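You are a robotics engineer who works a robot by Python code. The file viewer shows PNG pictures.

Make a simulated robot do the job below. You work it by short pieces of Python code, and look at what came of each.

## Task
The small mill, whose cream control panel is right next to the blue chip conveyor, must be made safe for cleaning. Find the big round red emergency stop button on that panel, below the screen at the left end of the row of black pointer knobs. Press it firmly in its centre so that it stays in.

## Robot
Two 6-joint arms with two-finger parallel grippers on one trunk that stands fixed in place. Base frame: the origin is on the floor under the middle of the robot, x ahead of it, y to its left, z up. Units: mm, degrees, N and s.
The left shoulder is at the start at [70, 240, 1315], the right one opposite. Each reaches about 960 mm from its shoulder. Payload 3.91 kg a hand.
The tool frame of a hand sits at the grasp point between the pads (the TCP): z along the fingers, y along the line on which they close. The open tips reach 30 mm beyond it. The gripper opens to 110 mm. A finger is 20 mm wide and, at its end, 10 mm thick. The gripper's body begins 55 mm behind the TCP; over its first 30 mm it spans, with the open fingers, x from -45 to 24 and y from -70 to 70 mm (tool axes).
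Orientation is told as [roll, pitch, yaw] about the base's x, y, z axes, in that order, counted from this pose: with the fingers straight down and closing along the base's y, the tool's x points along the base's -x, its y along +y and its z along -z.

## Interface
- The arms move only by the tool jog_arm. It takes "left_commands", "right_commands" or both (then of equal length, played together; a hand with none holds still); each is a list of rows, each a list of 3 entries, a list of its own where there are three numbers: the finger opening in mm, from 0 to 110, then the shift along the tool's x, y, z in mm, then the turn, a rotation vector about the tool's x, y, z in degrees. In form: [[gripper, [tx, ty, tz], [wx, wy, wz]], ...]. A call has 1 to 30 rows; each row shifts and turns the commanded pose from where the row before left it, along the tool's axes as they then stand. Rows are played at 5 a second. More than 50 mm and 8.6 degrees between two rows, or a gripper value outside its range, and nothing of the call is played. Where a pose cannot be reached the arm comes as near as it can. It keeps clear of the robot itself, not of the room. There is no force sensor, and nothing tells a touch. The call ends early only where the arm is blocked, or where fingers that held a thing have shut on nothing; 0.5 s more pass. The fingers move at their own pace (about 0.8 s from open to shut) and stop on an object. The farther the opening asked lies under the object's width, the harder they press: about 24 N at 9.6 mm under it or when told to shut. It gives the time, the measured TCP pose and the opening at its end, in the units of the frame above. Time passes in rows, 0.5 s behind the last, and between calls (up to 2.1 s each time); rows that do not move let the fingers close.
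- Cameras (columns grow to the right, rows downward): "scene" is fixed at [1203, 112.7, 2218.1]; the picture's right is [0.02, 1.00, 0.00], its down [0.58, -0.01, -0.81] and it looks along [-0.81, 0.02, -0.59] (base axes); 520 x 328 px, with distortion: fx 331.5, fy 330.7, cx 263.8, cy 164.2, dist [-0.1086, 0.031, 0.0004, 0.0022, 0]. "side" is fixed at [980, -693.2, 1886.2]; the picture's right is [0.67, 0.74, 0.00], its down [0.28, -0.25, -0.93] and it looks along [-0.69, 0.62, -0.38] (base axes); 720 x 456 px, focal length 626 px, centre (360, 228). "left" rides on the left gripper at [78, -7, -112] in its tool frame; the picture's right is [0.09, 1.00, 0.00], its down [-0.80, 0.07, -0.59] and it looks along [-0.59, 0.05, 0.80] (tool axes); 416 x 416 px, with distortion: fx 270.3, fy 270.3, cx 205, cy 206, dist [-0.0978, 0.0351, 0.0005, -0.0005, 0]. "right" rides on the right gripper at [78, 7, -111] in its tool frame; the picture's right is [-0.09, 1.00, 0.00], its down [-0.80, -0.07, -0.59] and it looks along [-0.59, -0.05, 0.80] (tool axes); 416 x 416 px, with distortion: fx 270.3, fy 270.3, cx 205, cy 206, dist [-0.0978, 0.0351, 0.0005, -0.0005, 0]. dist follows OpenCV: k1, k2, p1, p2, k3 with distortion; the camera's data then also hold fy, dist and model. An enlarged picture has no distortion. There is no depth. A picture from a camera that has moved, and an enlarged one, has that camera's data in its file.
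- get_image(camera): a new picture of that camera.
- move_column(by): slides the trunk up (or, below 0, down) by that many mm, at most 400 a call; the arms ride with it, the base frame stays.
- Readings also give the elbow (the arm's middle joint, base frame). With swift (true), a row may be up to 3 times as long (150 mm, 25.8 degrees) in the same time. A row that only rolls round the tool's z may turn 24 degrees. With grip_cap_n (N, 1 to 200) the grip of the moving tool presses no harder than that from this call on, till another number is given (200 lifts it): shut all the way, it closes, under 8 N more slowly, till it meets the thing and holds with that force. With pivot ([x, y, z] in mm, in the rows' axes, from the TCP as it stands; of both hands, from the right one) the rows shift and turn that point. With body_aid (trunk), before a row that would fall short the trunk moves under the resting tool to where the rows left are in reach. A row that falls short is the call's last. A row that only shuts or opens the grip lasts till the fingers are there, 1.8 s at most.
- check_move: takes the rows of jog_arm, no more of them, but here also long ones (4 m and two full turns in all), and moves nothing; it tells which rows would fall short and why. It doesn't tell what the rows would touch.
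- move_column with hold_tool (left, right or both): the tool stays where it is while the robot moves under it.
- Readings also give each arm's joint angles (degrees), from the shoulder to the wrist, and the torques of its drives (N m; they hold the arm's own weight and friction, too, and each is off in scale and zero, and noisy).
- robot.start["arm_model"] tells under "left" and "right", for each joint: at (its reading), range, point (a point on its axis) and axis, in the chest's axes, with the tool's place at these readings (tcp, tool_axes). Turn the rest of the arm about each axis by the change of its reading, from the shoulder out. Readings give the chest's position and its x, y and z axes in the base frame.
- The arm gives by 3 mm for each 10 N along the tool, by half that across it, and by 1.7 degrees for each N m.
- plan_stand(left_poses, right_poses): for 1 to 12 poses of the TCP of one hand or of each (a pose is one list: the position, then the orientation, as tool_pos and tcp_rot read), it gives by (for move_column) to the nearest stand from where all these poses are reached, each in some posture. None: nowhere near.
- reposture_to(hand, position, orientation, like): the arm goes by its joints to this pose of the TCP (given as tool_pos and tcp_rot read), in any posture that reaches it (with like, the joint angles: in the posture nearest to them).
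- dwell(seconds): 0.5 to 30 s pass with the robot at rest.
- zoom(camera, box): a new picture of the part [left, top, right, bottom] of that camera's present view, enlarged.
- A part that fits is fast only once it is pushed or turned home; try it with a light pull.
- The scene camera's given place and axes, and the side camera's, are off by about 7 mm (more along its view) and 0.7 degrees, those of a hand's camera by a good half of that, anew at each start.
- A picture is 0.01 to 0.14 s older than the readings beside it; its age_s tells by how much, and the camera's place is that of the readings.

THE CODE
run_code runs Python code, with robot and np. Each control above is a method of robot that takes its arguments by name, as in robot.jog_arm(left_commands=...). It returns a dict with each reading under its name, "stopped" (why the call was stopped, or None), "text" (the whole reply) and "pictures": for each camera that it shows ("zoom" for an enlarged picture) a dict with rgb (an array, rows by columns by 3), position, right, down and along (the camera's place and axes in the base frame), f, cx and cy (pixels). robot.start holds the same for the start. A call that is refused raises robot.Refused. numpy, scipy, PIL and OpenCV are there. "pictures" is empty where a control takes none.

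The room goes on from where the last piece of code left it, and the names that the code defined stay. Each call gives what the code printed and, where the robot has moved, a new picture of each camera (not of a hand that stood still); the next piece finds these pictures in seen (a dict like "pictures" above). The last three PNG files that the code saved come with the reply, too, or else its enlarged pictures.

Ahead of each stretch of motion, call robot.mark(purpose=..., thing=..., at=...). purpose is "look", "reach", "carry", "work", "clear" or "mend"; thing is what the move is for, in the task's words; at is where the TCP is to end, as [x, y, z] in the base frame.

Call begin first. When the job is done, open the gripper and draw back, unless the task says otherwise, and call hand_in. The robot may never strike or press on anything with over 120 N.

Request:
begin()

```text
The code runs in /workdir/runs/start0.
time: 0.0
left_tool_pos: [339.4, 489.6, 1584.4]
left_tcp_rot: [0.1, -0.1, -0.1]
left_finger_gap: 109.8
left_joint angles: [15.1, 146.2, 0.0, 86.8, 145.6, -107.8, -1.9]
left_joint torques: [4.45, 10.52, -1.6, -7.75, -0.03, -0.13, 0.01]
left_elbow: [-0.2, 466.6, 1649.9]
right_tool_pos: [352.3, -529.5, 1439.3]
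right_tcp_rot: [0.0, 0.2, 0.0]
right_finger_gap: 109.9
right_joint angles: [21.0, 123.7, 0.0, 103.1, 127.0, -103.4, 11.1]
right_joint torques: [6.49, 16.02, 0.89, -4.26, 0.17, -0.11, 0.16]
right_elbow: [6.0, -581.5, 1533.1]
trunk travel left (down, up): [-810.0, 130.0]
chest position: [1.0, 0.4, 1314.3]
chest axes: [[1.0, 0.0, -0.0011], [0.0, 1.0, 0.0003], [0.0011, -0.0003, 1.0]]
at 0 s; pictures: scene, right, left, side
```

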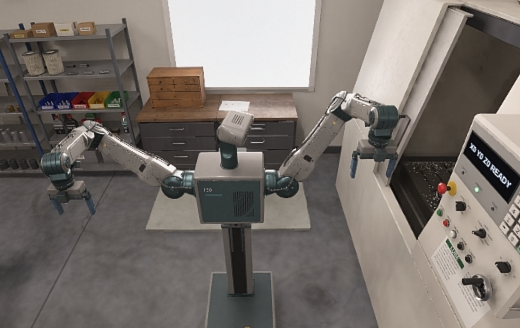

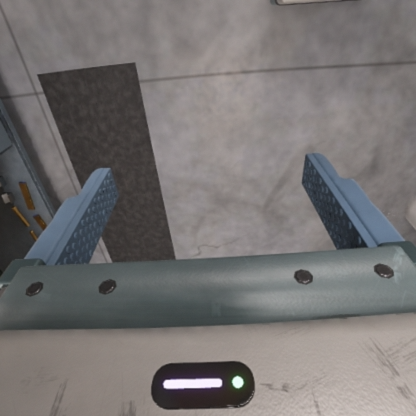

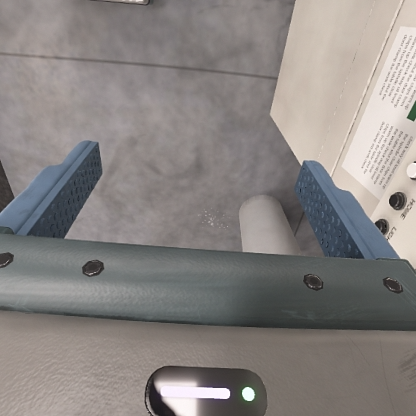

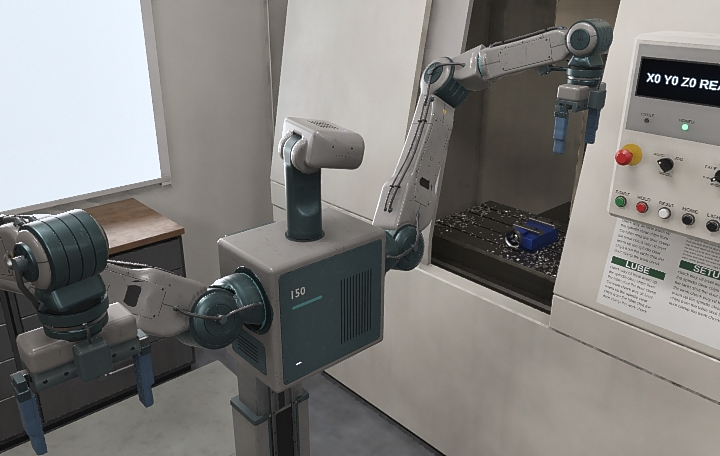

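```python
from PIL import Image
import json
print(robot.start.keys())
print(json.dumps(robot.start['arm_model'],default=lambda o:o.tolist()))
for k,p in robot.start['pictures'].items():
    print(k,{a:b for a,b in p.items() if a!='rgb'})
z1=robot.zoom(camera='scene',box=[400,100,520,328])
z2=robot.zoom(camera='side',box=[570,20,720,330])
z3=robot.zoom(camera='side',box=[600,125,690,225])
for z in (z1,z2,z3):
    p=z['pictures']['zoom'];print(p['rgb'].shape,{a:b for a,b in p.items() if a!='rgb'})
```

```text
dict_keys(['stopped', 'text', 'time', 'left_tool_pos', 'left_tcp_rot', 'left_finger_gap', 'left_joint angles', 'left_joint torques', 'left_elbow', 'right_tool_pos', 'right_tcp_rot', 'right_finger_gap', 'right_joint angles', 'right_joint torques', 'right_elbow', 'trunk travel left (down, up)', 'chest position', 'chest axes', 'pictures', 'arm_model'])
{"left": {"at": [15.11, 146.15, 0.0, 86.78, 145.63, -107.75, -1.87], "range": [[-66.0, 170.0], [-23.0, 147.0], [0.0, 0.0], [2.0, 144.0], [-164.0, 164.0], [-115.0, 115.0], [-172.0, 172.0]], "point": [[68.5, 166.2, 0.7], [68.5, 240.4, 0.7], [41.8, 309.0, 99.3], [-1.3, 468.9, 334.5], [102.8, 483.6, 385.5], [335.7, 491.3, 460.5], [335.8, 491.3, 405.5]], "axis": [[0.0, -1.0, 0.0003], [0.9651, 0.0001, 0.2618], [0.0, 0.0, 0.0], [0.1458, 0.8303, -0.5378], [-0.9514, -0.0314, -0.3064], [0.0328, -0.9995, 0.0005], [-0.0016, 0.0005, 1.0]], "slides": [false, false, false, false, false, false, false], "tcp": [336.0, 491.2, 270.5], "tool_axes": [[-1.0, -0.0001, -0.0016], [-0.0001, 1.0, -0.0005], [0.0016, -0.0005, -1.0]]}, "right": {"at": [20.96, 123.74, 0.0, 103.05, 127.04, -103.37, 11.13], "range": [[-66.0, 170.0], [-23.0, 147.0], [0.0, 0.0], [2.0, 144.0], [-164.0, 164.0], [-115.0, 115.0], [-172.0, 172.0]], "point": [[68.5, -165.4, 0.8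], [68.5, -239.6, 0.8], [44.0, -341.8, 64.6], [5.5, -580.5, 220.7], [115.8, -575.0, 259.2], [349.4, -529.0, 316.0], [349.4, -529.0, 261.0]], "axis": [[0.0, -1.0, 0.0003], [-0.9334, -0.0001, -0.3588], [0.0, 0.0, 0.0], [-0.2983, 0.5556, 0.7761], [0.9543, 0.1879, 0.2324], [0.1931, -0.9812, 0.0005], [0.0011, -0.0003, -1.0]], "slides": [false, false, false, false, false, false, false], "tcp": [349.6, -529.1, 126.0], "tool_axes": [[-1.0, 0.0, -0.0011], [0.0, 1.0, -0.0003], [0.0011, -0.0003, -1.0]]}}
scene {'position': array([1203. ,  112.7, 2218.1]), 'right': array([0.0223, 0.9998, 0.    ]), 'down': array([ 0.585 , -0.0131, -0.8109]), 'along': array([-0.8107,  0.0181, -0.5852]), 'f': 331.5, 'cx': 263.8, 'cy': 164.2, 'fy': 330.7, 'dist': array([-0.1086,  0.031 ,  0.0004,  0.0022,  0.    ]), 'model': 'radial', 'age_s': 0.1}
right {'position': array([ 275.4, -521.7, 1550.9]), 'right': array([0.0894, 0.996 , 0.0016]), 'down': array([ 0.8013, -0.0729,  0.5939]), 'along': array([ 0.5916, -0.0518, -0.8046]), 'f': 270.3, 'cx': 205.0, 'cy': 206.0, 'fy': 270.3, 'dist': array([-0.0978,  0.0351,  0.0005, -0.0005,  0.    ]), 'model': 'radial', 'age_s': 0.111}
left {'position': array([ 261.2,  485. , 1696.9]), 'right': array([-8.89e-02,  9.96e-01,  4.00e-04]), 'down': array([0.8022, 0.0714, 0.5928]), 'along': array([ 0.5904,  0.0531, -0.8053]), 'f': 270.3, 'cx': 205.0, 'cy': 206.0, 'fy': 270.3, 'dist': array([-0.0978,  0.0351,  0.0005, -0.0005,  0.    ]), 'model': 'radial', 'age_s': 0.134}
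side {'position': array([ 980. , -693.2, 1886.2]), 'right': array([0.6719, 0.7407, 0.    ]), 'down': array([ 0.2799, -0.2539, -0.9259]), 'along': array([-0.6858,  0.6221, -0.3778]), 'f': 626.4, 'cx': 360.0, 'cy': 228.0, 'age_s': 0.103}
(327, 520, 3) {'position': array([1203. ,  112.7, 2218.1]), 'right': array([0.0223, 0.9998, 0.    ]), 'down': array([ 0.585 , -0.0131, -0.8109]), 'along': array([-0.8107,  0.0181, -0.5852]), 'f': 442.6, 'cx': 132.1, 'cy': 91.2, 'age_s': 0.1}
(456, 720, 3) {'position': array([ 980. , -693.2, 1886.2]), 'right': array([0.6719, 0.7407, 0.    ]), 'down': array([ 0.2799, -0.2539, -0.9259]), 'along': array([-0.6858,  0.6221, -0.3778]), 'f': 921.5, 'cx': 190.5, 'cy': 306.0, 'age_s': 0.103}
(456, 720, 3) {'position': array([ 980. , -693.2, 1886.2]), 'right': array([0.6719, 0.7407, 0.    ]), 'down': array([ 0.2799, -0.2539, -0.9259]), 'along': array([-0.6858,  0.6221, -0.3778]), 'f': 2856.5, 'cx': -921.6, 'cy': 469.7, 'age_s': 0.103}
at 0 s; pictures: 002_zoom.png, 003_zoom.png, 004_zoom.png
```

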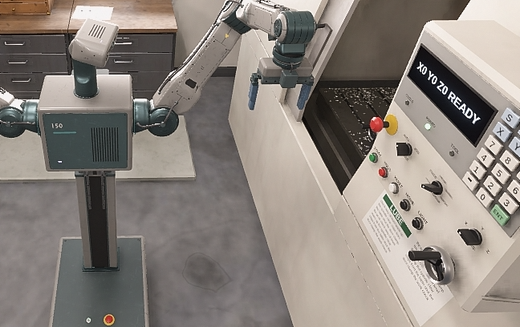

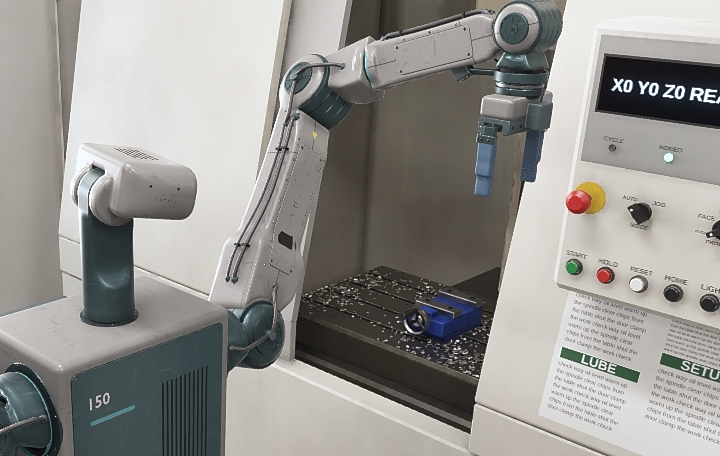

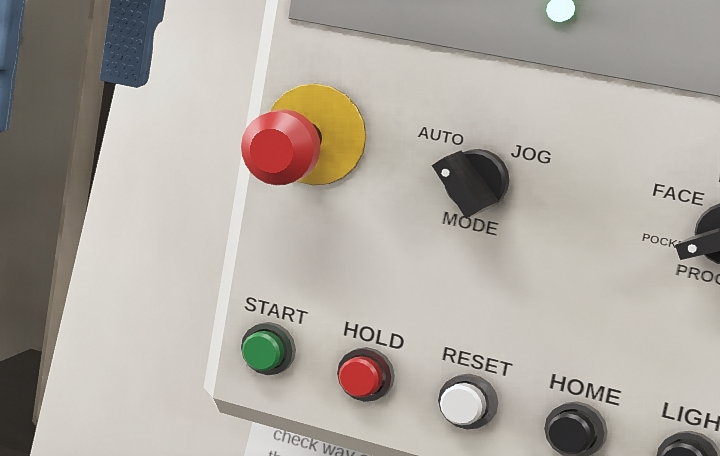

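```python
z4=robot.zoom(camera='scene',box=[415,165,495,225])
z5=robot.zoom(camera='scene',box=[420,120,520,280])
z6=robot.zoom(camera='side',box=[590,30,720,260])
for z in (z4,z5,z6):
    p=z['pictures']['zoom'];print(p['rgb'].shape,{a:b for a,b in p.items() if a!='rgb'})
Image.fromarray(z4['pictures']['zoom']['rgb']).resize((1560,981),Image.LANCZOS).save('a.png')
Image.fromarray(z5['pictures']['zoom']['rgb']).resize((1560,981),Image.LANCZOS).save('b.png')
Image.fromarray(z6['pictures']['zoom']['rgb']).resize((1440,912),Image.LANCZOS).save('c.png')
```

```text
(327, 520, 3) {'position': array([1203. ,  112.7, 2218.1]), 'right': array([0.0223, 0.9998, 0.    ]), 'down': array([ 0.585 , -0.0131, -0.8109]), 'along': array([-0.8107,  0.0181, -0.5852]), 'f': 1716.9, 'cx': -767.3, 'cy': -4.3, 'age_s': 0.1}
(327, 520, 3) {'position': array([1203. ,  112.7, 2218.1]), 'right': array([0.0223, 0.9998, 0.    ]), 'down': array([ 0.585 , -0.0131, -0.8109]), 'along': array([-0.8107,  0.0181, -0.5852]), 'f': 634.8, 'cx': -36.4, 'cy': 90.0, 'age_s': 0.1}
(456, 720, 3) {'position': array([ 980. , -693.2, 1886.2]), 'right': array([0.6719, 0.7407, 0.    ]), 'down': array([ 0.2799, -0.2539, -0.9259]), 'along': array([-0.6858,  0.6221, -0.3778]), 'f': 1242.0, 'cx': 6.3, 'cy': 392.6, 'age_s': 0.103}
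at 0 s; pictures: a.png, b.png, c.png
```

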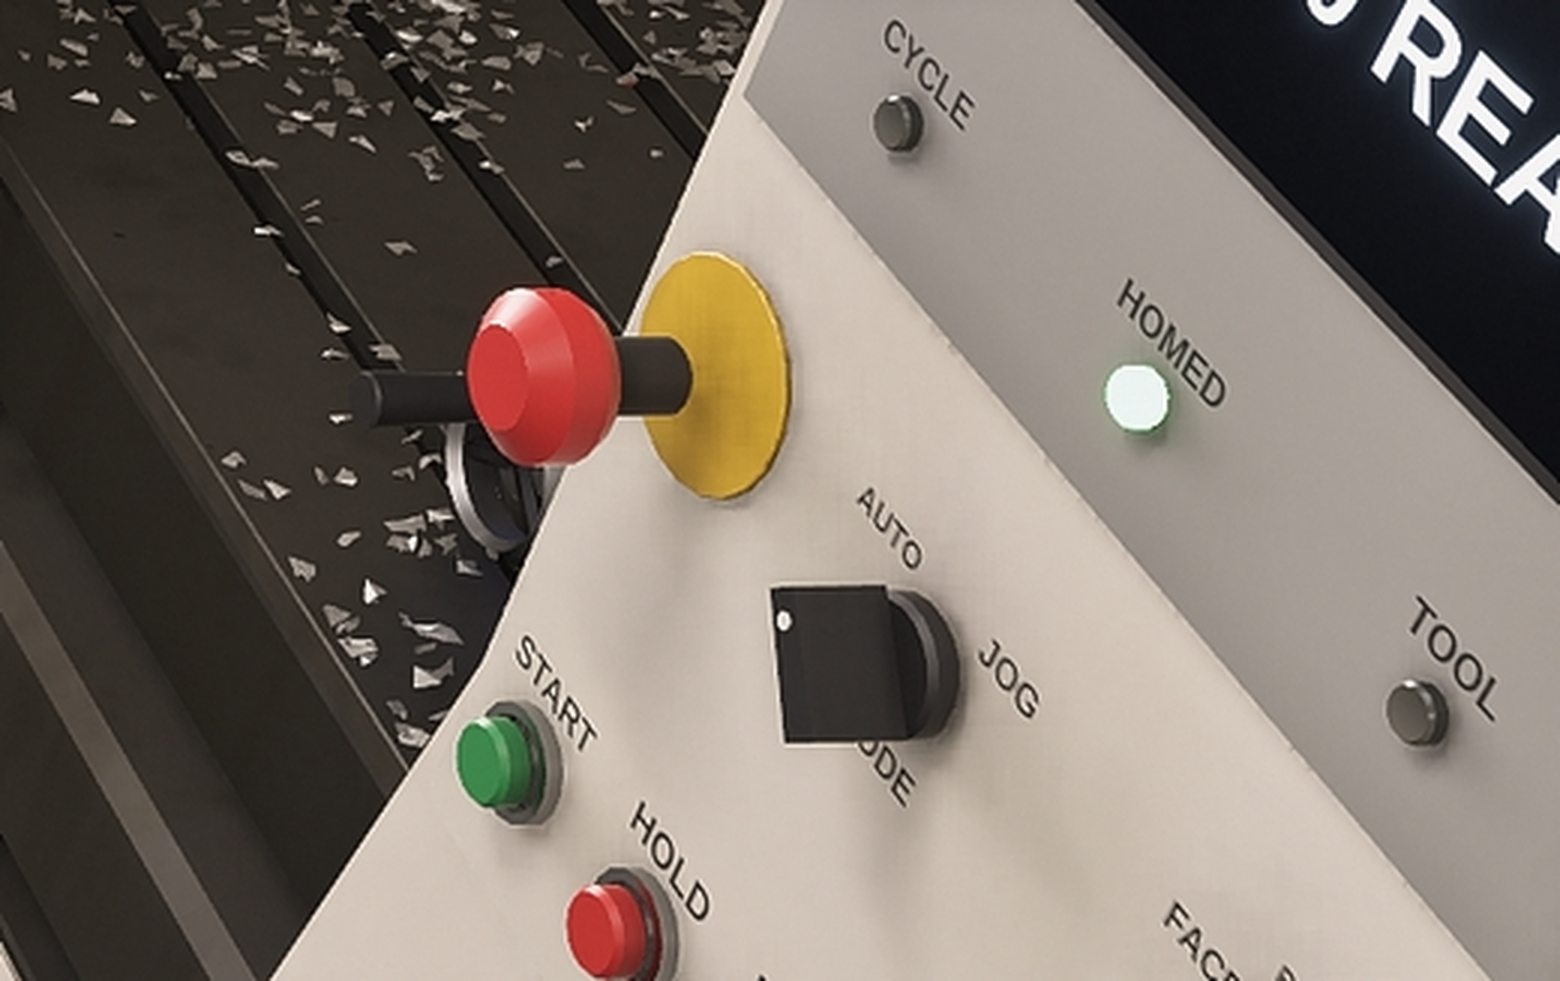

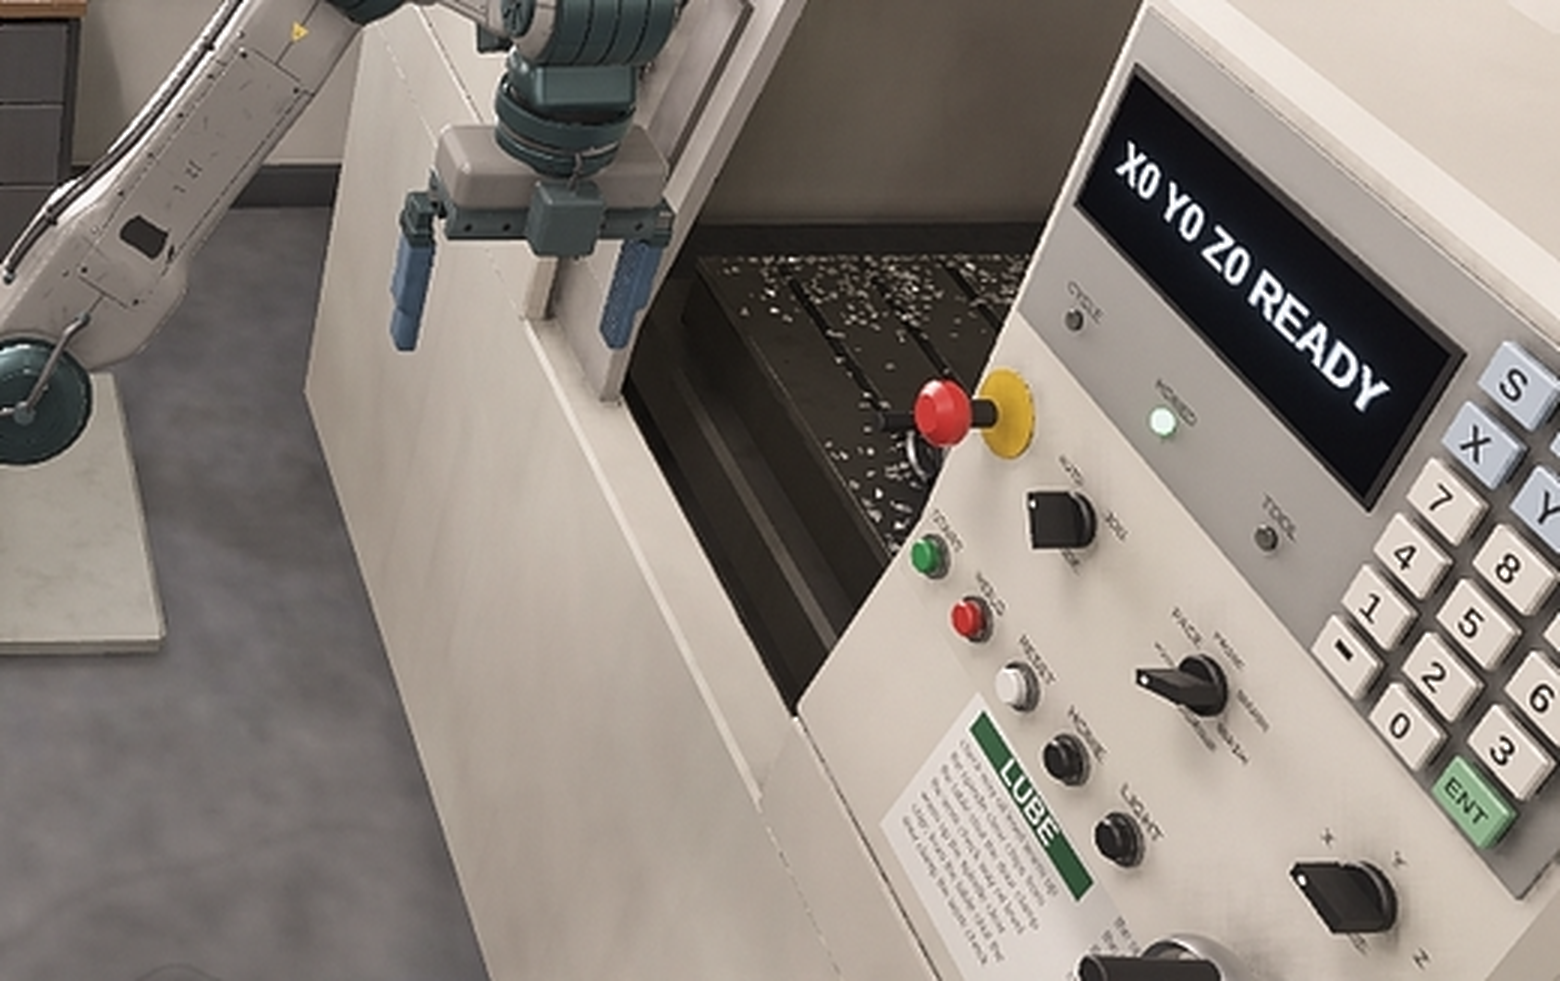

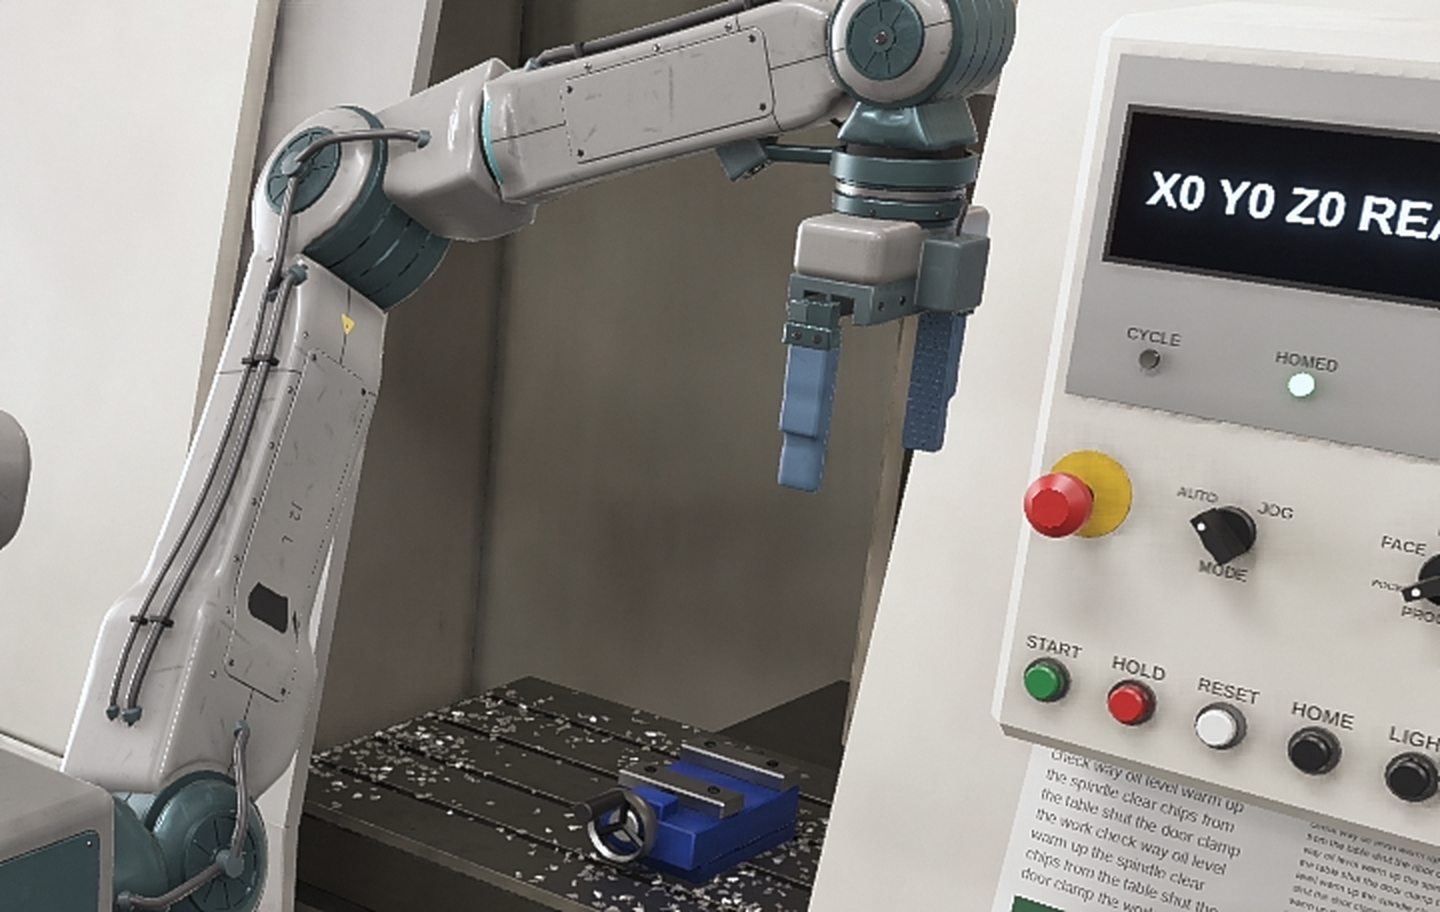

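```python
def ray(p,u,v):
    d=p['along']+p['right']*(u-p['cx'])/p['f']+p['down']*(v-p['cy'])/p.get('fy',p['f'])
    return np.array(p['position'],float),d/np.linalg.norm(d)
def tri(*rs):
    A=np.zeros((3,3));b=np.zeros(3)
    for o,d in rs:
        M=np.eye(3)-np.outer(d,d);A+=M;b+=M@o
    x=np.linalg.solve(A,b)
    return x,[np.linalg.norm(np.cross(x-o,d)) for o,d in rs]
def proj(p,x):
    d=np.array(x)-p['position'];z=d@p['along']
    return np.array([p['cx']+p['f']*(d@p['right'])/z,p['cy']+p.get('fy',p['f'])*(d@p['down'])/z])
P3,P4,P5,P6=[z['pictures']['zoom'] for z in (z3,z4,z5,z6)]
obs={
'cap':((P4,497/3,377/3),(P3,271,151)),
'yellow':((P4,714/3,376/3),(P3,317.5,134)),
'start':((P4,479/3,764/3),(P3,261,352)),
'hold':((P4,589/3,933/3),(P3,358,378)),
'homed':((P4,1134/3,398/3),(P3,560.5,9)),
'cycle':((P4,892/3,124/3),(P6,1148/2,359/2)),
'modedot':((P4,784/3,621/3),(P3,445.5,173)),
'greycorner':((P4,745/3,95/3),(P3,289,18)),
'reset':((P5,1009/3,688/3),(P3,460,405)),
'progdot':((P5,1143/3,680/3),(P3,692,248)),
'scrTL':((P5,1137/3,63/3),(P6,1128/2,104/2)),
'scrBL':((P5,1074/3,206/3),(P6,1102/2,260/2)),
'home':((P5,1056/3,760/3),(P6,1308/2,751/2)),
'light':((P5,1108/3,840/3),(P6,1407/2,778/2)),
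'f1':((P5,403/3,349/3),(P6,800/2,489/2)),
'f2':((P5,615/3,346/3),(P6,922/2,449/2)),
}
X={}
for k,(a,b) in obs.items():
    X[k],e=tri(ray(*a),ray(*b));print(k,X[k].round(1),np.round(e,1))
print((X['cap']-X['yellow']),np.linalg.norm(X['cap']-X['yellow']))
pts=np.array([X[k] for k in ['yellow','homed','cycle','greycorner','scrTL','scrBL']])
print(np.linalg.svd(pts-pts.mean(0))[2][-1])
for a,b in [('start','light'),('scrBL','scrTL'),('greycorner','scrTL'),('modedot','progdot'),('cycle','homed')]:
    d=X[b]-X[a];print(a,b,d/np.linalg.norm(d),np.linalg.norm(d))
```

```text
cap [ 319.   766.9 1465.7] [4.2 4.2]
yellow [ 320.7  815.5 1466.5] [4.1 4.1]
start [ 315.9  803.5 1341.7] [5. 5.]
hold [ 371.2  803.8 1341.4] [5.1 5.1]
homed [ 433.   812.9 1555.1] [3.8 3.8]
cycle [ 343.3  811.8 1555.4] [3.9 3.9]
modedot [ 401.7  789.7 1467. ] [4.2 4.2]
greycorner [ 294.6  815.1 1526.1] [3.7 3.7]
reset [ 425.2  808.5 1339.4] [5.5 5.5]
progdot [ 524.6  790.1 1455.5] [4.4 4.4]
scrTL [ 303.   816.1 1701.3] [3.1 3.1]
scrBL [ 304.6  814.  1609. ] [4.1 4.1]
home [ 481.7  806.9 1341.6] [5.8 5.8]
light [ 537.7  807.1 1341.1] [5.7 5.7]
f1 [ 345.8  425.3 1545.3] [5.4 5.4]
f2 [ 344.6  548.5 1544.4] [5.5 5.5]
[ -1.73477639 -48.65825979  -0.71292933] 48.69439355355807
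[-0.01880329 -0.99982232  0.00132537]
start light [ 0.99986771  0.0160198  -0.00281516] 221.80424400736214
scrBL scrTL [-0.01682112  0.02280661  0.99959837] 92.2737815600829
greycorner scrTL [0.0481444  0.00532001 0.99882622] 175.41416616683114
modedot progdot [ 0.99561228  0.00277923 -0.09353317] 123.49260214857733
cycle homed [ 0.99991484  0.01270616 -0.00297911] 89.69381502976827
at 0 s; pictures: none, as the robot has not moved
```

```python
from scipy.spatial.transform import Rotation as Rot, Slerp
from scipy.optimize import least_squares
R0=np.diag([-1.,1,-1])
def Rof(rpy): return Rot.from_euler('xyz',rpy,degrees=True).as_matrix()@R0
def rpyof(R): return Rot.from_matrix(R@R0.T).as_euler('xyz',degrees=True)
am=robot.start['arm_model']['left']
chest=np.array(robot.start['chest position']);CA=np.array(robot.start['chest axes']).T
def fk(q):
    R=np.eye(3);t=np.zeros(3);P=[]
    for i in range(7):
        p=np.array(am['point'][i]);a=np.array(am['axis'][i])
        P.append(chest+CA@(R@p+t))
        Ri=Rot.from_rotvec(a*np.radians(q[i]-am['at'][i])).as_matrix()
        t=t+R@(p-Ri@p);R=R@Ri
    return chest+CA@(R@np.array(am['tcp'])+t),CA@R@np.array(am['tool_axes']).T,np.array(P)
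idx=[0,1,3,4,5,6]
def ik(p,R,q0):
    def f(v):
        q=np.zeros(7);q[idx]=v
        a,b,_=fk(q)
        return np.r_[a-p,300*Rot.from_matrix(b@R.T).as_rotvec()]
    s=least_squares(f,np.array(q0)[idx]);q=np.zeros(7);q[idx]=s.x
    return q,np.linalg.norm(s.fun)
q0=np.array(robot.start['left_joint angles'])
p0=np.array(robot.start['left_tool_pos']);Rs=Rof(robot.start['left_tcp_rot'])
print(fk(q0)[0])
def rows_from(p,R,poses,grips):
    rows=[]
    for (pn,Rn),g in zip(poses,grips):
        rows.append([float(g),(R.T@(pn-p)).tolist(),np.degrees(Rot.from_matrix(R.T@Rn).as_rotvec()).tolist()])
        p,R=pn,Rn
    return rows
pre=np.array([313,669,1475.])
for roll in [-90,-60,-30,0,30,60,90]:
    Rg=Rof([90,0,0])@Rot.from_euler('z',roll,degrees=True).as_matrix()
    sl=Slerp([0,1],Rot.from_matrix([Rs,Rg]));q=q0
    print('roll',roll,rpyof(Rg).round())
    for s in np.linspace(0,1,11)[1:]:
        q,e=ik(p0+(pre-p0)*s,sl(s).as_matrix(),q)
        if roll==0 or s==1: print(' ',round(s,1),q.round(),round(e,2),fk(q)[2][3].round(),fk(q)[2][5].round())
    q,e=ik(pre+[0,90,0],Rg,q);print('  end',q.round(),fk(q)[2][3].round())
a=robot.zoom(camera='right',box=[0,0,208,300]);b=robot.zoom(camera='left',box=[208,0,416,280])
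```

```text
[ 337.10426063  491.38186118 1584.64565774]
solution.py:74: UserWarning: Gimbal lock detected. Setting third angle to zero since it is not possible to uniquely determine all angles.
roll -90 [ 90. -90.   0.]
  1.0 [  33.   90.    0.  125.   -0. -128.   57.] 34.79 [  86.  651. 1326.] [ 343.  463. 1495.]
  end [  33.   90.    0.  109.   -0. -115.   57.] [  86.  651. 1326.]
roll -60 [ 90. -60.   0.]
  1.0 [  33.   90.    0.  125.   -0. -128.   27.] 34.78 [  86.  651. 1326.] [ 344.  463. 1495.]
  end [  33.   90.    0.  109.   -0. -115.   27.] [  86.  651. 1326.]
roll -30 [ 90. -30.   0.]
  1.0 [  33.   90.    0.  125.   -0. -128.   -3.] 34.77 [  86.  651. 1326.] [ 344.  463. 1495.]
  end [  33.   90.    0.  109.   -0. -115.   -3.] [  86.  651. 1326.]
roll 0 [90.  0.  0.]
  0.1 [  16.  146.    0.   91.  137. -105.   -2.] 0.0 [  -6.  468. 1648.] [ 336.  478. 1761.]
  0.2 [  17.  146.    0.   95.  128. -103.   -2.] 0.0 [ -13.  473. 1644.] [ 334.  467. 1743.]
  0.3 [  19.  144.    0.  100.  118. -102.   -0.] 0.0 [ -19.  480. 1636.] [ 331.  457. 1721.]
  0.4 [  20.  142.    0.  105.  108. -102.    2.] 0.0 [ -23.  493. 1625.] [ 329.  450. 1694.]
  0.5 [  21.  139.    0.  110.   97. -103.    5.] 0.0 [ -24.  512. 1609.] [ 326.  445. 1664.]
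  0.6 [  23.  134.    0.  114.   84. -107.    6.] 0.0 [ -21.  538. 1583.] [ 323.  443. 1630.]
  0.7 [  25.  126.    0.  119.   69. -113.    5.] 0.0 [ -13.  573. 1542.] [ 321.  446. 1594.]
  0.8 [  28.  114.    0.  123.   49. -122.   -3.] 0.0 [   8.  616. 1470.] [ 318.  452. 1556.]
  0.9 [  39.   90.    0.  125.    9. -131.  -34.] 7.94 [  85.  651. 1328.] [ 322.  460. 1521.]
  1.0 [  33.   90.    0.  125.   -0. -128.  -33.] 34.76 [  86.  651. 1326.] [ 344.  463. 1495.]
  end [  33.   90.    0.  109.   -0. -115.  -33.] [  86.  651. 1326.]
roll 30 [90. 30. -0.]
  1.0 [  33.   90.    0.  125.   -0. -128.  -63.] 34.75 [  86.  651. 1326.] [ 344.  463. 1495.]
  end [  33.   90.    0.  109.   -0. -115.  -63.] [  86.  651. 1326.]
roll 60 [90. 60. -0.]
  1.0 [  33.   90.    0.  125.   -0. -128.  -93.] 34.76 [  86.  651. 1326.] [ 344.  463. 1495.]
  end [  33.   90.    0.  109.   -0. -115.  -93.] [  86.  651. 1326.]
roll 90 [90. 90.  0.]
  1.0 [  33.   90.    0.  125.   -0. -128. -123.] 34.77 [  86.  651. 1326.] [ 344.  463. 1495.]
  end [  33.   90.    0.  109.   -0. -115. -123.] [  86.  651. 1326.]
at 0 s; pictures: 008_zoom.png, 009_zoom.png
```

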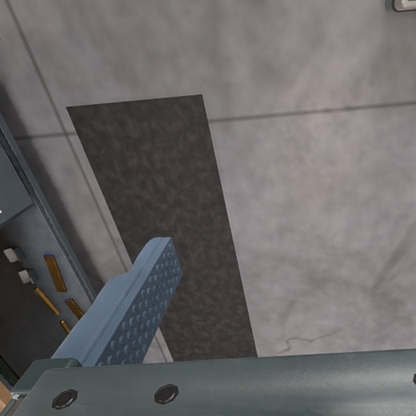

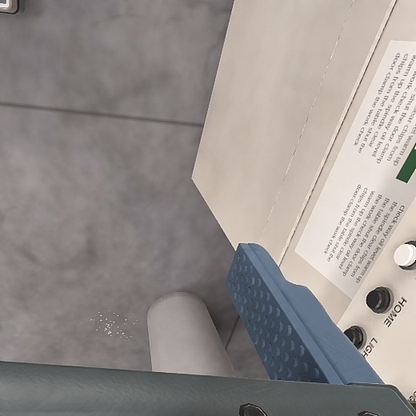

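```python
P2=z2['pictures']['zoom']
print('door corner',tri(ray(P5,797/3,715/3),ray(P2,473,403)))
print('door post',tri(ray(P5,612/3,402/3),ray(P2,290,360)))
print('lube',tri(ray(P5,982/3,712/3),ray(P2,562,347)))
Rg=Rof([90,0,0]);sl=Slerp([0,1],Rot.from_matrix([Rs,Rg]))
for by in [-110,-150,-200,-250]:
    print('by',by);q=q0
    tgt=np.array([313,679,1475.-by])
    for s in np.linspace(0,1,11)[1:]:
        q,e=ik(p0+(tgt-p0)*s,sl(s).as_matrix(),q)
        if round(s*10)%2==0: print(' ',round(s,1),q.round(),round(e,2),fk(q)[2][3].round(),fk(q)[2][5].round())
    q,e=ik(tgt+[0,80,0],Rg,q);print('  end',q.round(),fk(q)[2][3].round())
print(robot.plan_stand(left_poses=[[313,669,1475,90,0,0],[313,765,1475,90,0,0]])['text'])
```

```text
door corner (array([104.06885156, 919.90486987, 948.71482288]), [np.float64(9.06604986266792), np.float64(9.066049862667748)])
door post (array([-456.42347654,  970.03071912,  833.97656716]), [np.float64(10.21922180969281), np.float64(10.219221809692913)])
lube (array([ 260.66002817,  944.3954121 , 1127.7066002 ]), [np.float64(6.703128743431287), np.float64(6.703128743431368)])
by -110
  0.2 [  16.  148.    0.   91.  129. -105.   -4.] 0.0 [  -9.  461. 1653.] [ 334.  469. 1765.]
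  0.4 [  18.  146.    0.   97.  111. -102.   -4.] 0.0 [ -19.  468. 1645.] [ 329.  454. 1738.]
  0.6 [  21.  142.    0.  105.   89. -103.   -2.] 0.0 [ -27.  494. 1623.] [ 323.  449. 1696.]
  0.8 [  24.  132.    0.  112.   63. -108.   -4.] 0.0 [ -25.  546. 1573.] [ 318.  460. 1644.]
  1.0 [  33.  111.    0.  117.   23. -115.  -22.] 0.0 [   7.  623. 1451.] [ 313.  489. 1585.]
  end [  48.   90.    0.  106.   -0. -107.  -48.] [  83.  651. 1330.]
by -150
  0.2 [  16.  148.    0.   90.  129. -105.   -5.] 0.0 [  -7.  457. 1656.] [ 334.  469. 1773.]
  0.4 [  18.  148.    0.   95.  112. -102.   -6.] 0.0 [ -17.  458. 1652.] [ 329.  454. 1754.]
  0.6 [  20.  145.    0.  101.   91. -102.   -5.] 0.0 [ -26.  478. 1636.] [ 323.  449. 1720.]
  0.8 [  23.  137.    0.  107.   67. -104.   -6.] 0.0 [ -29.  521. 1599.] [ 318.  460. 1676.]
  1.0 [  28.  122.    0.  112.   34. -108.  -16.] 0.0 [ -17.  587. 1518.] [ 313.  489. 1625.]
  end [  34.  110.    0.  103.   21. -102.  -30.] [   7.  626. 1443.]
by -200
  0.2 [  15.  149.    0.   88.  130. -106.   -7.] 0.0 [  -4.  451. 1660.] [ 334.  469. 1783.]
  0.4 [  17.  150.    0.   91.  113. -103.   -9.] 0.0 [ -13.  447. 1660.] [ 329.  454. 1774.]
  0.6 [  19.  148.    0.   96.   93. -100.   -9.] 0.0 [ -23.  459. 1650.] [ 323.  449. 1750.]
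  0.8 [  21.  142.    0.  101.   71. -100.   -9.] 0.0 [ -29.  492. 1624.] [ 318.  460. 1716.]
  1.0 [  25.  132.    0.  105.   43. -101.  -15.] 0.0 [ -28.  545. 1573.] [ 313.  489. 1675.]
  end [ 27. 123.   0.  96.  33. -95. -23.] [ -13.  586. 1522.]
by -250
  0.2 [  15.  150.    0.   86.  131. -107.   -8.] 0.0 [  -2.  446. 1664.] [ 334.  469. 1793.]
  0.4 [  16.  151.    0.   88.  114. -104.  -12.] 0.0 [  -8.  437. 1667.] [ 329.  454. 1794.]
  0.6 [  17.  151.    0.   91.   95. -100.  -13.] 0.0 [ -17.  442. 1662.] [ 323.  449. 1780.]
  0.8 [ 19. 147.   0.  95.  74. -97. -14.] 0.0 [ -25.  466. 1645.] [ 318.  460. 1756.]
  1.0 [ 22. 139.   0.  98.  50. -95. -16.] 0.0 [ -28.  508. 1611.] [ 313.  489. 1725.]
  end [ 22. 131.   0.  89.  41. -89. -23.] [ -13.  549. 1574.]
by: -200.0
at 0 s; pictures: scene, side
```

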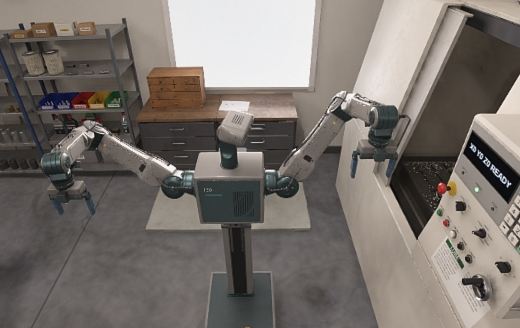

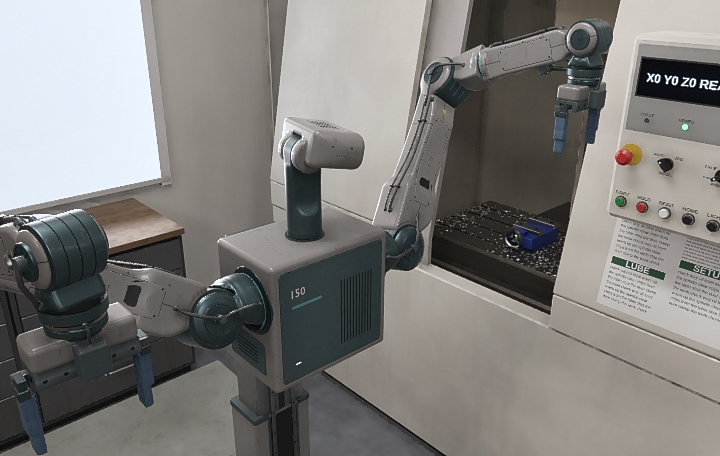

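```python
pre=np.array([313,679,1475.])
robot.mark(purpose='reach',thing='red emergency stop button',at=pre.tolist())
r=robot.move_column(by=-200)
print(r['text'])
p=np.array(r['left_tool_pos']);R=Rof(r['left_tcp_rot'])
Rg=Rof([90,0,0]);sl=Slerp([0,1],Rot.from_matrix([R,Rg]))
w0=p-190*R[:,2];w1=pre-190*Rg[:,2]
v=np.array([.35,.7]+[1]*10+[.7,.35]);S=np.cumsum(v)/v.sum()
poses=[]
for s in S:
    Rn=sl(min(s,1)).as_matrix();poses.append((w0+(w1-w0)*s+190*Rn[:,2],Rn))
grips=np.clip(110*(1-S/0.8),0,110)
rows=rows_from(p,R,poses,grips)
c=robot.check_move(left_commands=rows);print(c['text']);print({k:v for k,v in c.items() if k not in('text','pictures')})
```

```text
time: 3.0
left_tool_pos: [338.9, 491.1, 1384.4]
left_tcp_rot: [0.1, 0.0, -0.1]
left_finger_gap: 109.8
left_joint angles: [15.1, 146.2, 0.0, 86.6, 145.6, -107.9, -2.0]
left_joint torques: [5.45, 10.27, -2.3, -7.36, -0.05, -0.09, -0.06]
left_elbow: [-1.4, 468.0, 1450.6]
right_tool_pos: [352.4, -528.8, 1240.4]
right_tcp_rot: [0.0, 0.2, 0.0]
right_finger_gap: 109.9
right_joint angles: [20.8, 124.0, 0.0, 102.9, 127.3, -103.3, 11.0]
right_joint torques: [6.88, 15.42, 1.22, -4.57, 0.05, -0.07, 0.22]
right_elbow: [5.2, -578.0, 1337.1]
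trunk travel left (down, up): [-610.0, 330.0]
chest position: [0.7, 1.2, 1114.7]
chest axes: [[1.0, 0.0, -0.0011], [0.0, 1.0, 0.0001], [0.0011, -0.0001, 1.0]]
every row is in reach
{'stopped': None, 'every row is in reach': ''}
at 3 s; pictures: scene, right, left, side
```

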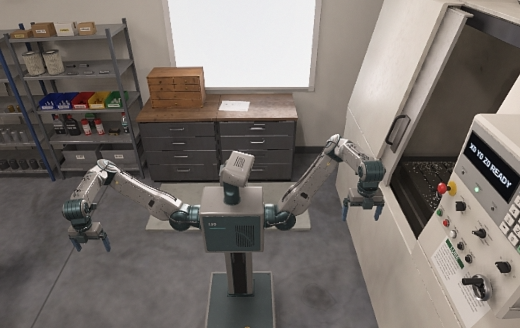

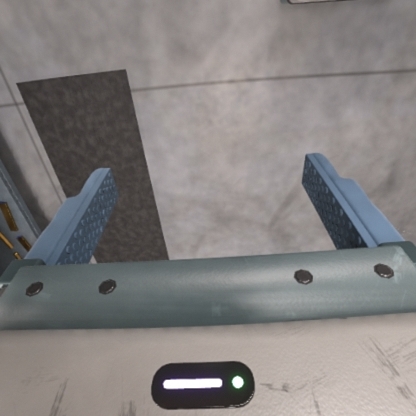

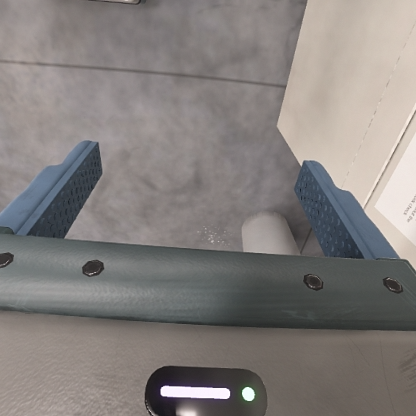

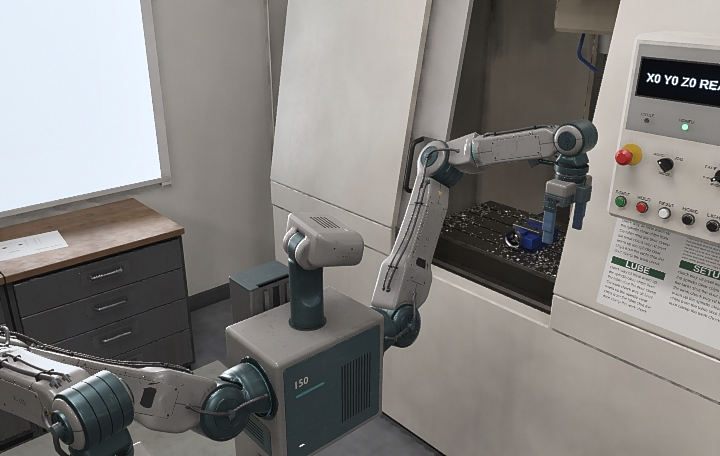

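```python
r=robot.jog_arm(left_commands=rows);print(r['text'])
cmd_p,cmd_R=poses[-1]
zl=robot.zoom(camera='left',box=[125,70,275,220])
zs=robot.zoom(camera='scene',box=[395,160,475,220])
zd=robot.zoom(camera='side',box=[570,120,690,200])
for z in (zl,zs,zd):
    p=z['pictures']['zoom'];print(p['rgb'].shape,{a:b for a,b in p.items() if a!='rgb'})
Image.fromarray(zl['pictures']['zoom']['rgb']).resize((832,832),Image.LANCZOS).save('a.png')
Image.fromarray(zs['pictures']['zoom']['rgb']).resize((1560,981),Image.LANCZOS).save('b.png')
Image.fromarray(zd['pictures']['zoom']['rgb']).resize((1440,912),Image.LANCZOS).save('c.png')
```

```text
time: 7.1
left_tool_pos: [311.0, 679.5, 1475.4]
left_tcp_rot: [89.7, -0.1, -0.1]
left_finger_gap: 0.1
left_joint angles: [25.8, 131.6, 0.0, 105.5, 43.0, -101.5, -15.2]
left_joint torques: [3.75, 12.5, -2.32, -6.5, -1.31, 0.13, -0.12]
left_elbow: [-26.5, 544.9, 1367.9]
right_tool_pos: [352.4, -528.6, 1239.9]
right_tcp_rot: [0.0, 0.2, 0.0]
right_finger_gap: 109.9
right_joint angles: [20.8, 123.9, 0.0, 103.0, 127.2, -103.3, 11.1]
right_joint torques: [6.34, 16.1, 1.27, -4.42, 0.16, -0.09, 0.17]
right_elbow: [3.4, -578.8, 1336.3]
left joints allow a turn about the tool's z of: [150.0, -180.0]
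trunk travel left (down, up): [-610.0, 330.0]
chest position: [0.6, 1.3, 1114.7]
chest axes: [[1.0, 0.0, -0.001], [0.0, 1.0, 0.0], [0.001, 0.0, 1.0]]
(416, 416, 3) {'position': array([ 231.7,  568.7, 1469.7]), 'right': array([-0.0883,  0.005 ,  0.9961]), 'down': array([ 0.7995, -0.5961,  0.0739]), 'along': array([0.5942, 0.8028, 0.0486]), 'f': 726.8, 'cx': 221.8, 'cy': 377.7, 'age_s': 0.136}
(327, 520, 3) {'position': array([1203. ,  112.7, 2218.1]), 'right': array([0.0223, 0.9998, 0.    ]), 'down': array([ 0.585 , -0.0131, -0.8109]), 'along': array([-0.8107,  0.0181, -0.5852]), 'f': 1729.2, 'cx': -660.9, 'cy': 23.3, 'age_s': 0.102}
(456, 720, 3) {'position': array([ 980. , -693.2, 1886.2]), 'right': array([0.6719, 0.7407, 0.    ]), 'down': array([ 0.2799, -0.2539, -0.9259]), 'along': array([-0.6858,  0.6221, -0.3778]), 'f': 3570.6, 'cx': -1179.0, 'cy': 615.6, 'age_s': 0.105}
at 7 s; pictures: scene, left, side, a.png, b.png, c.png
```

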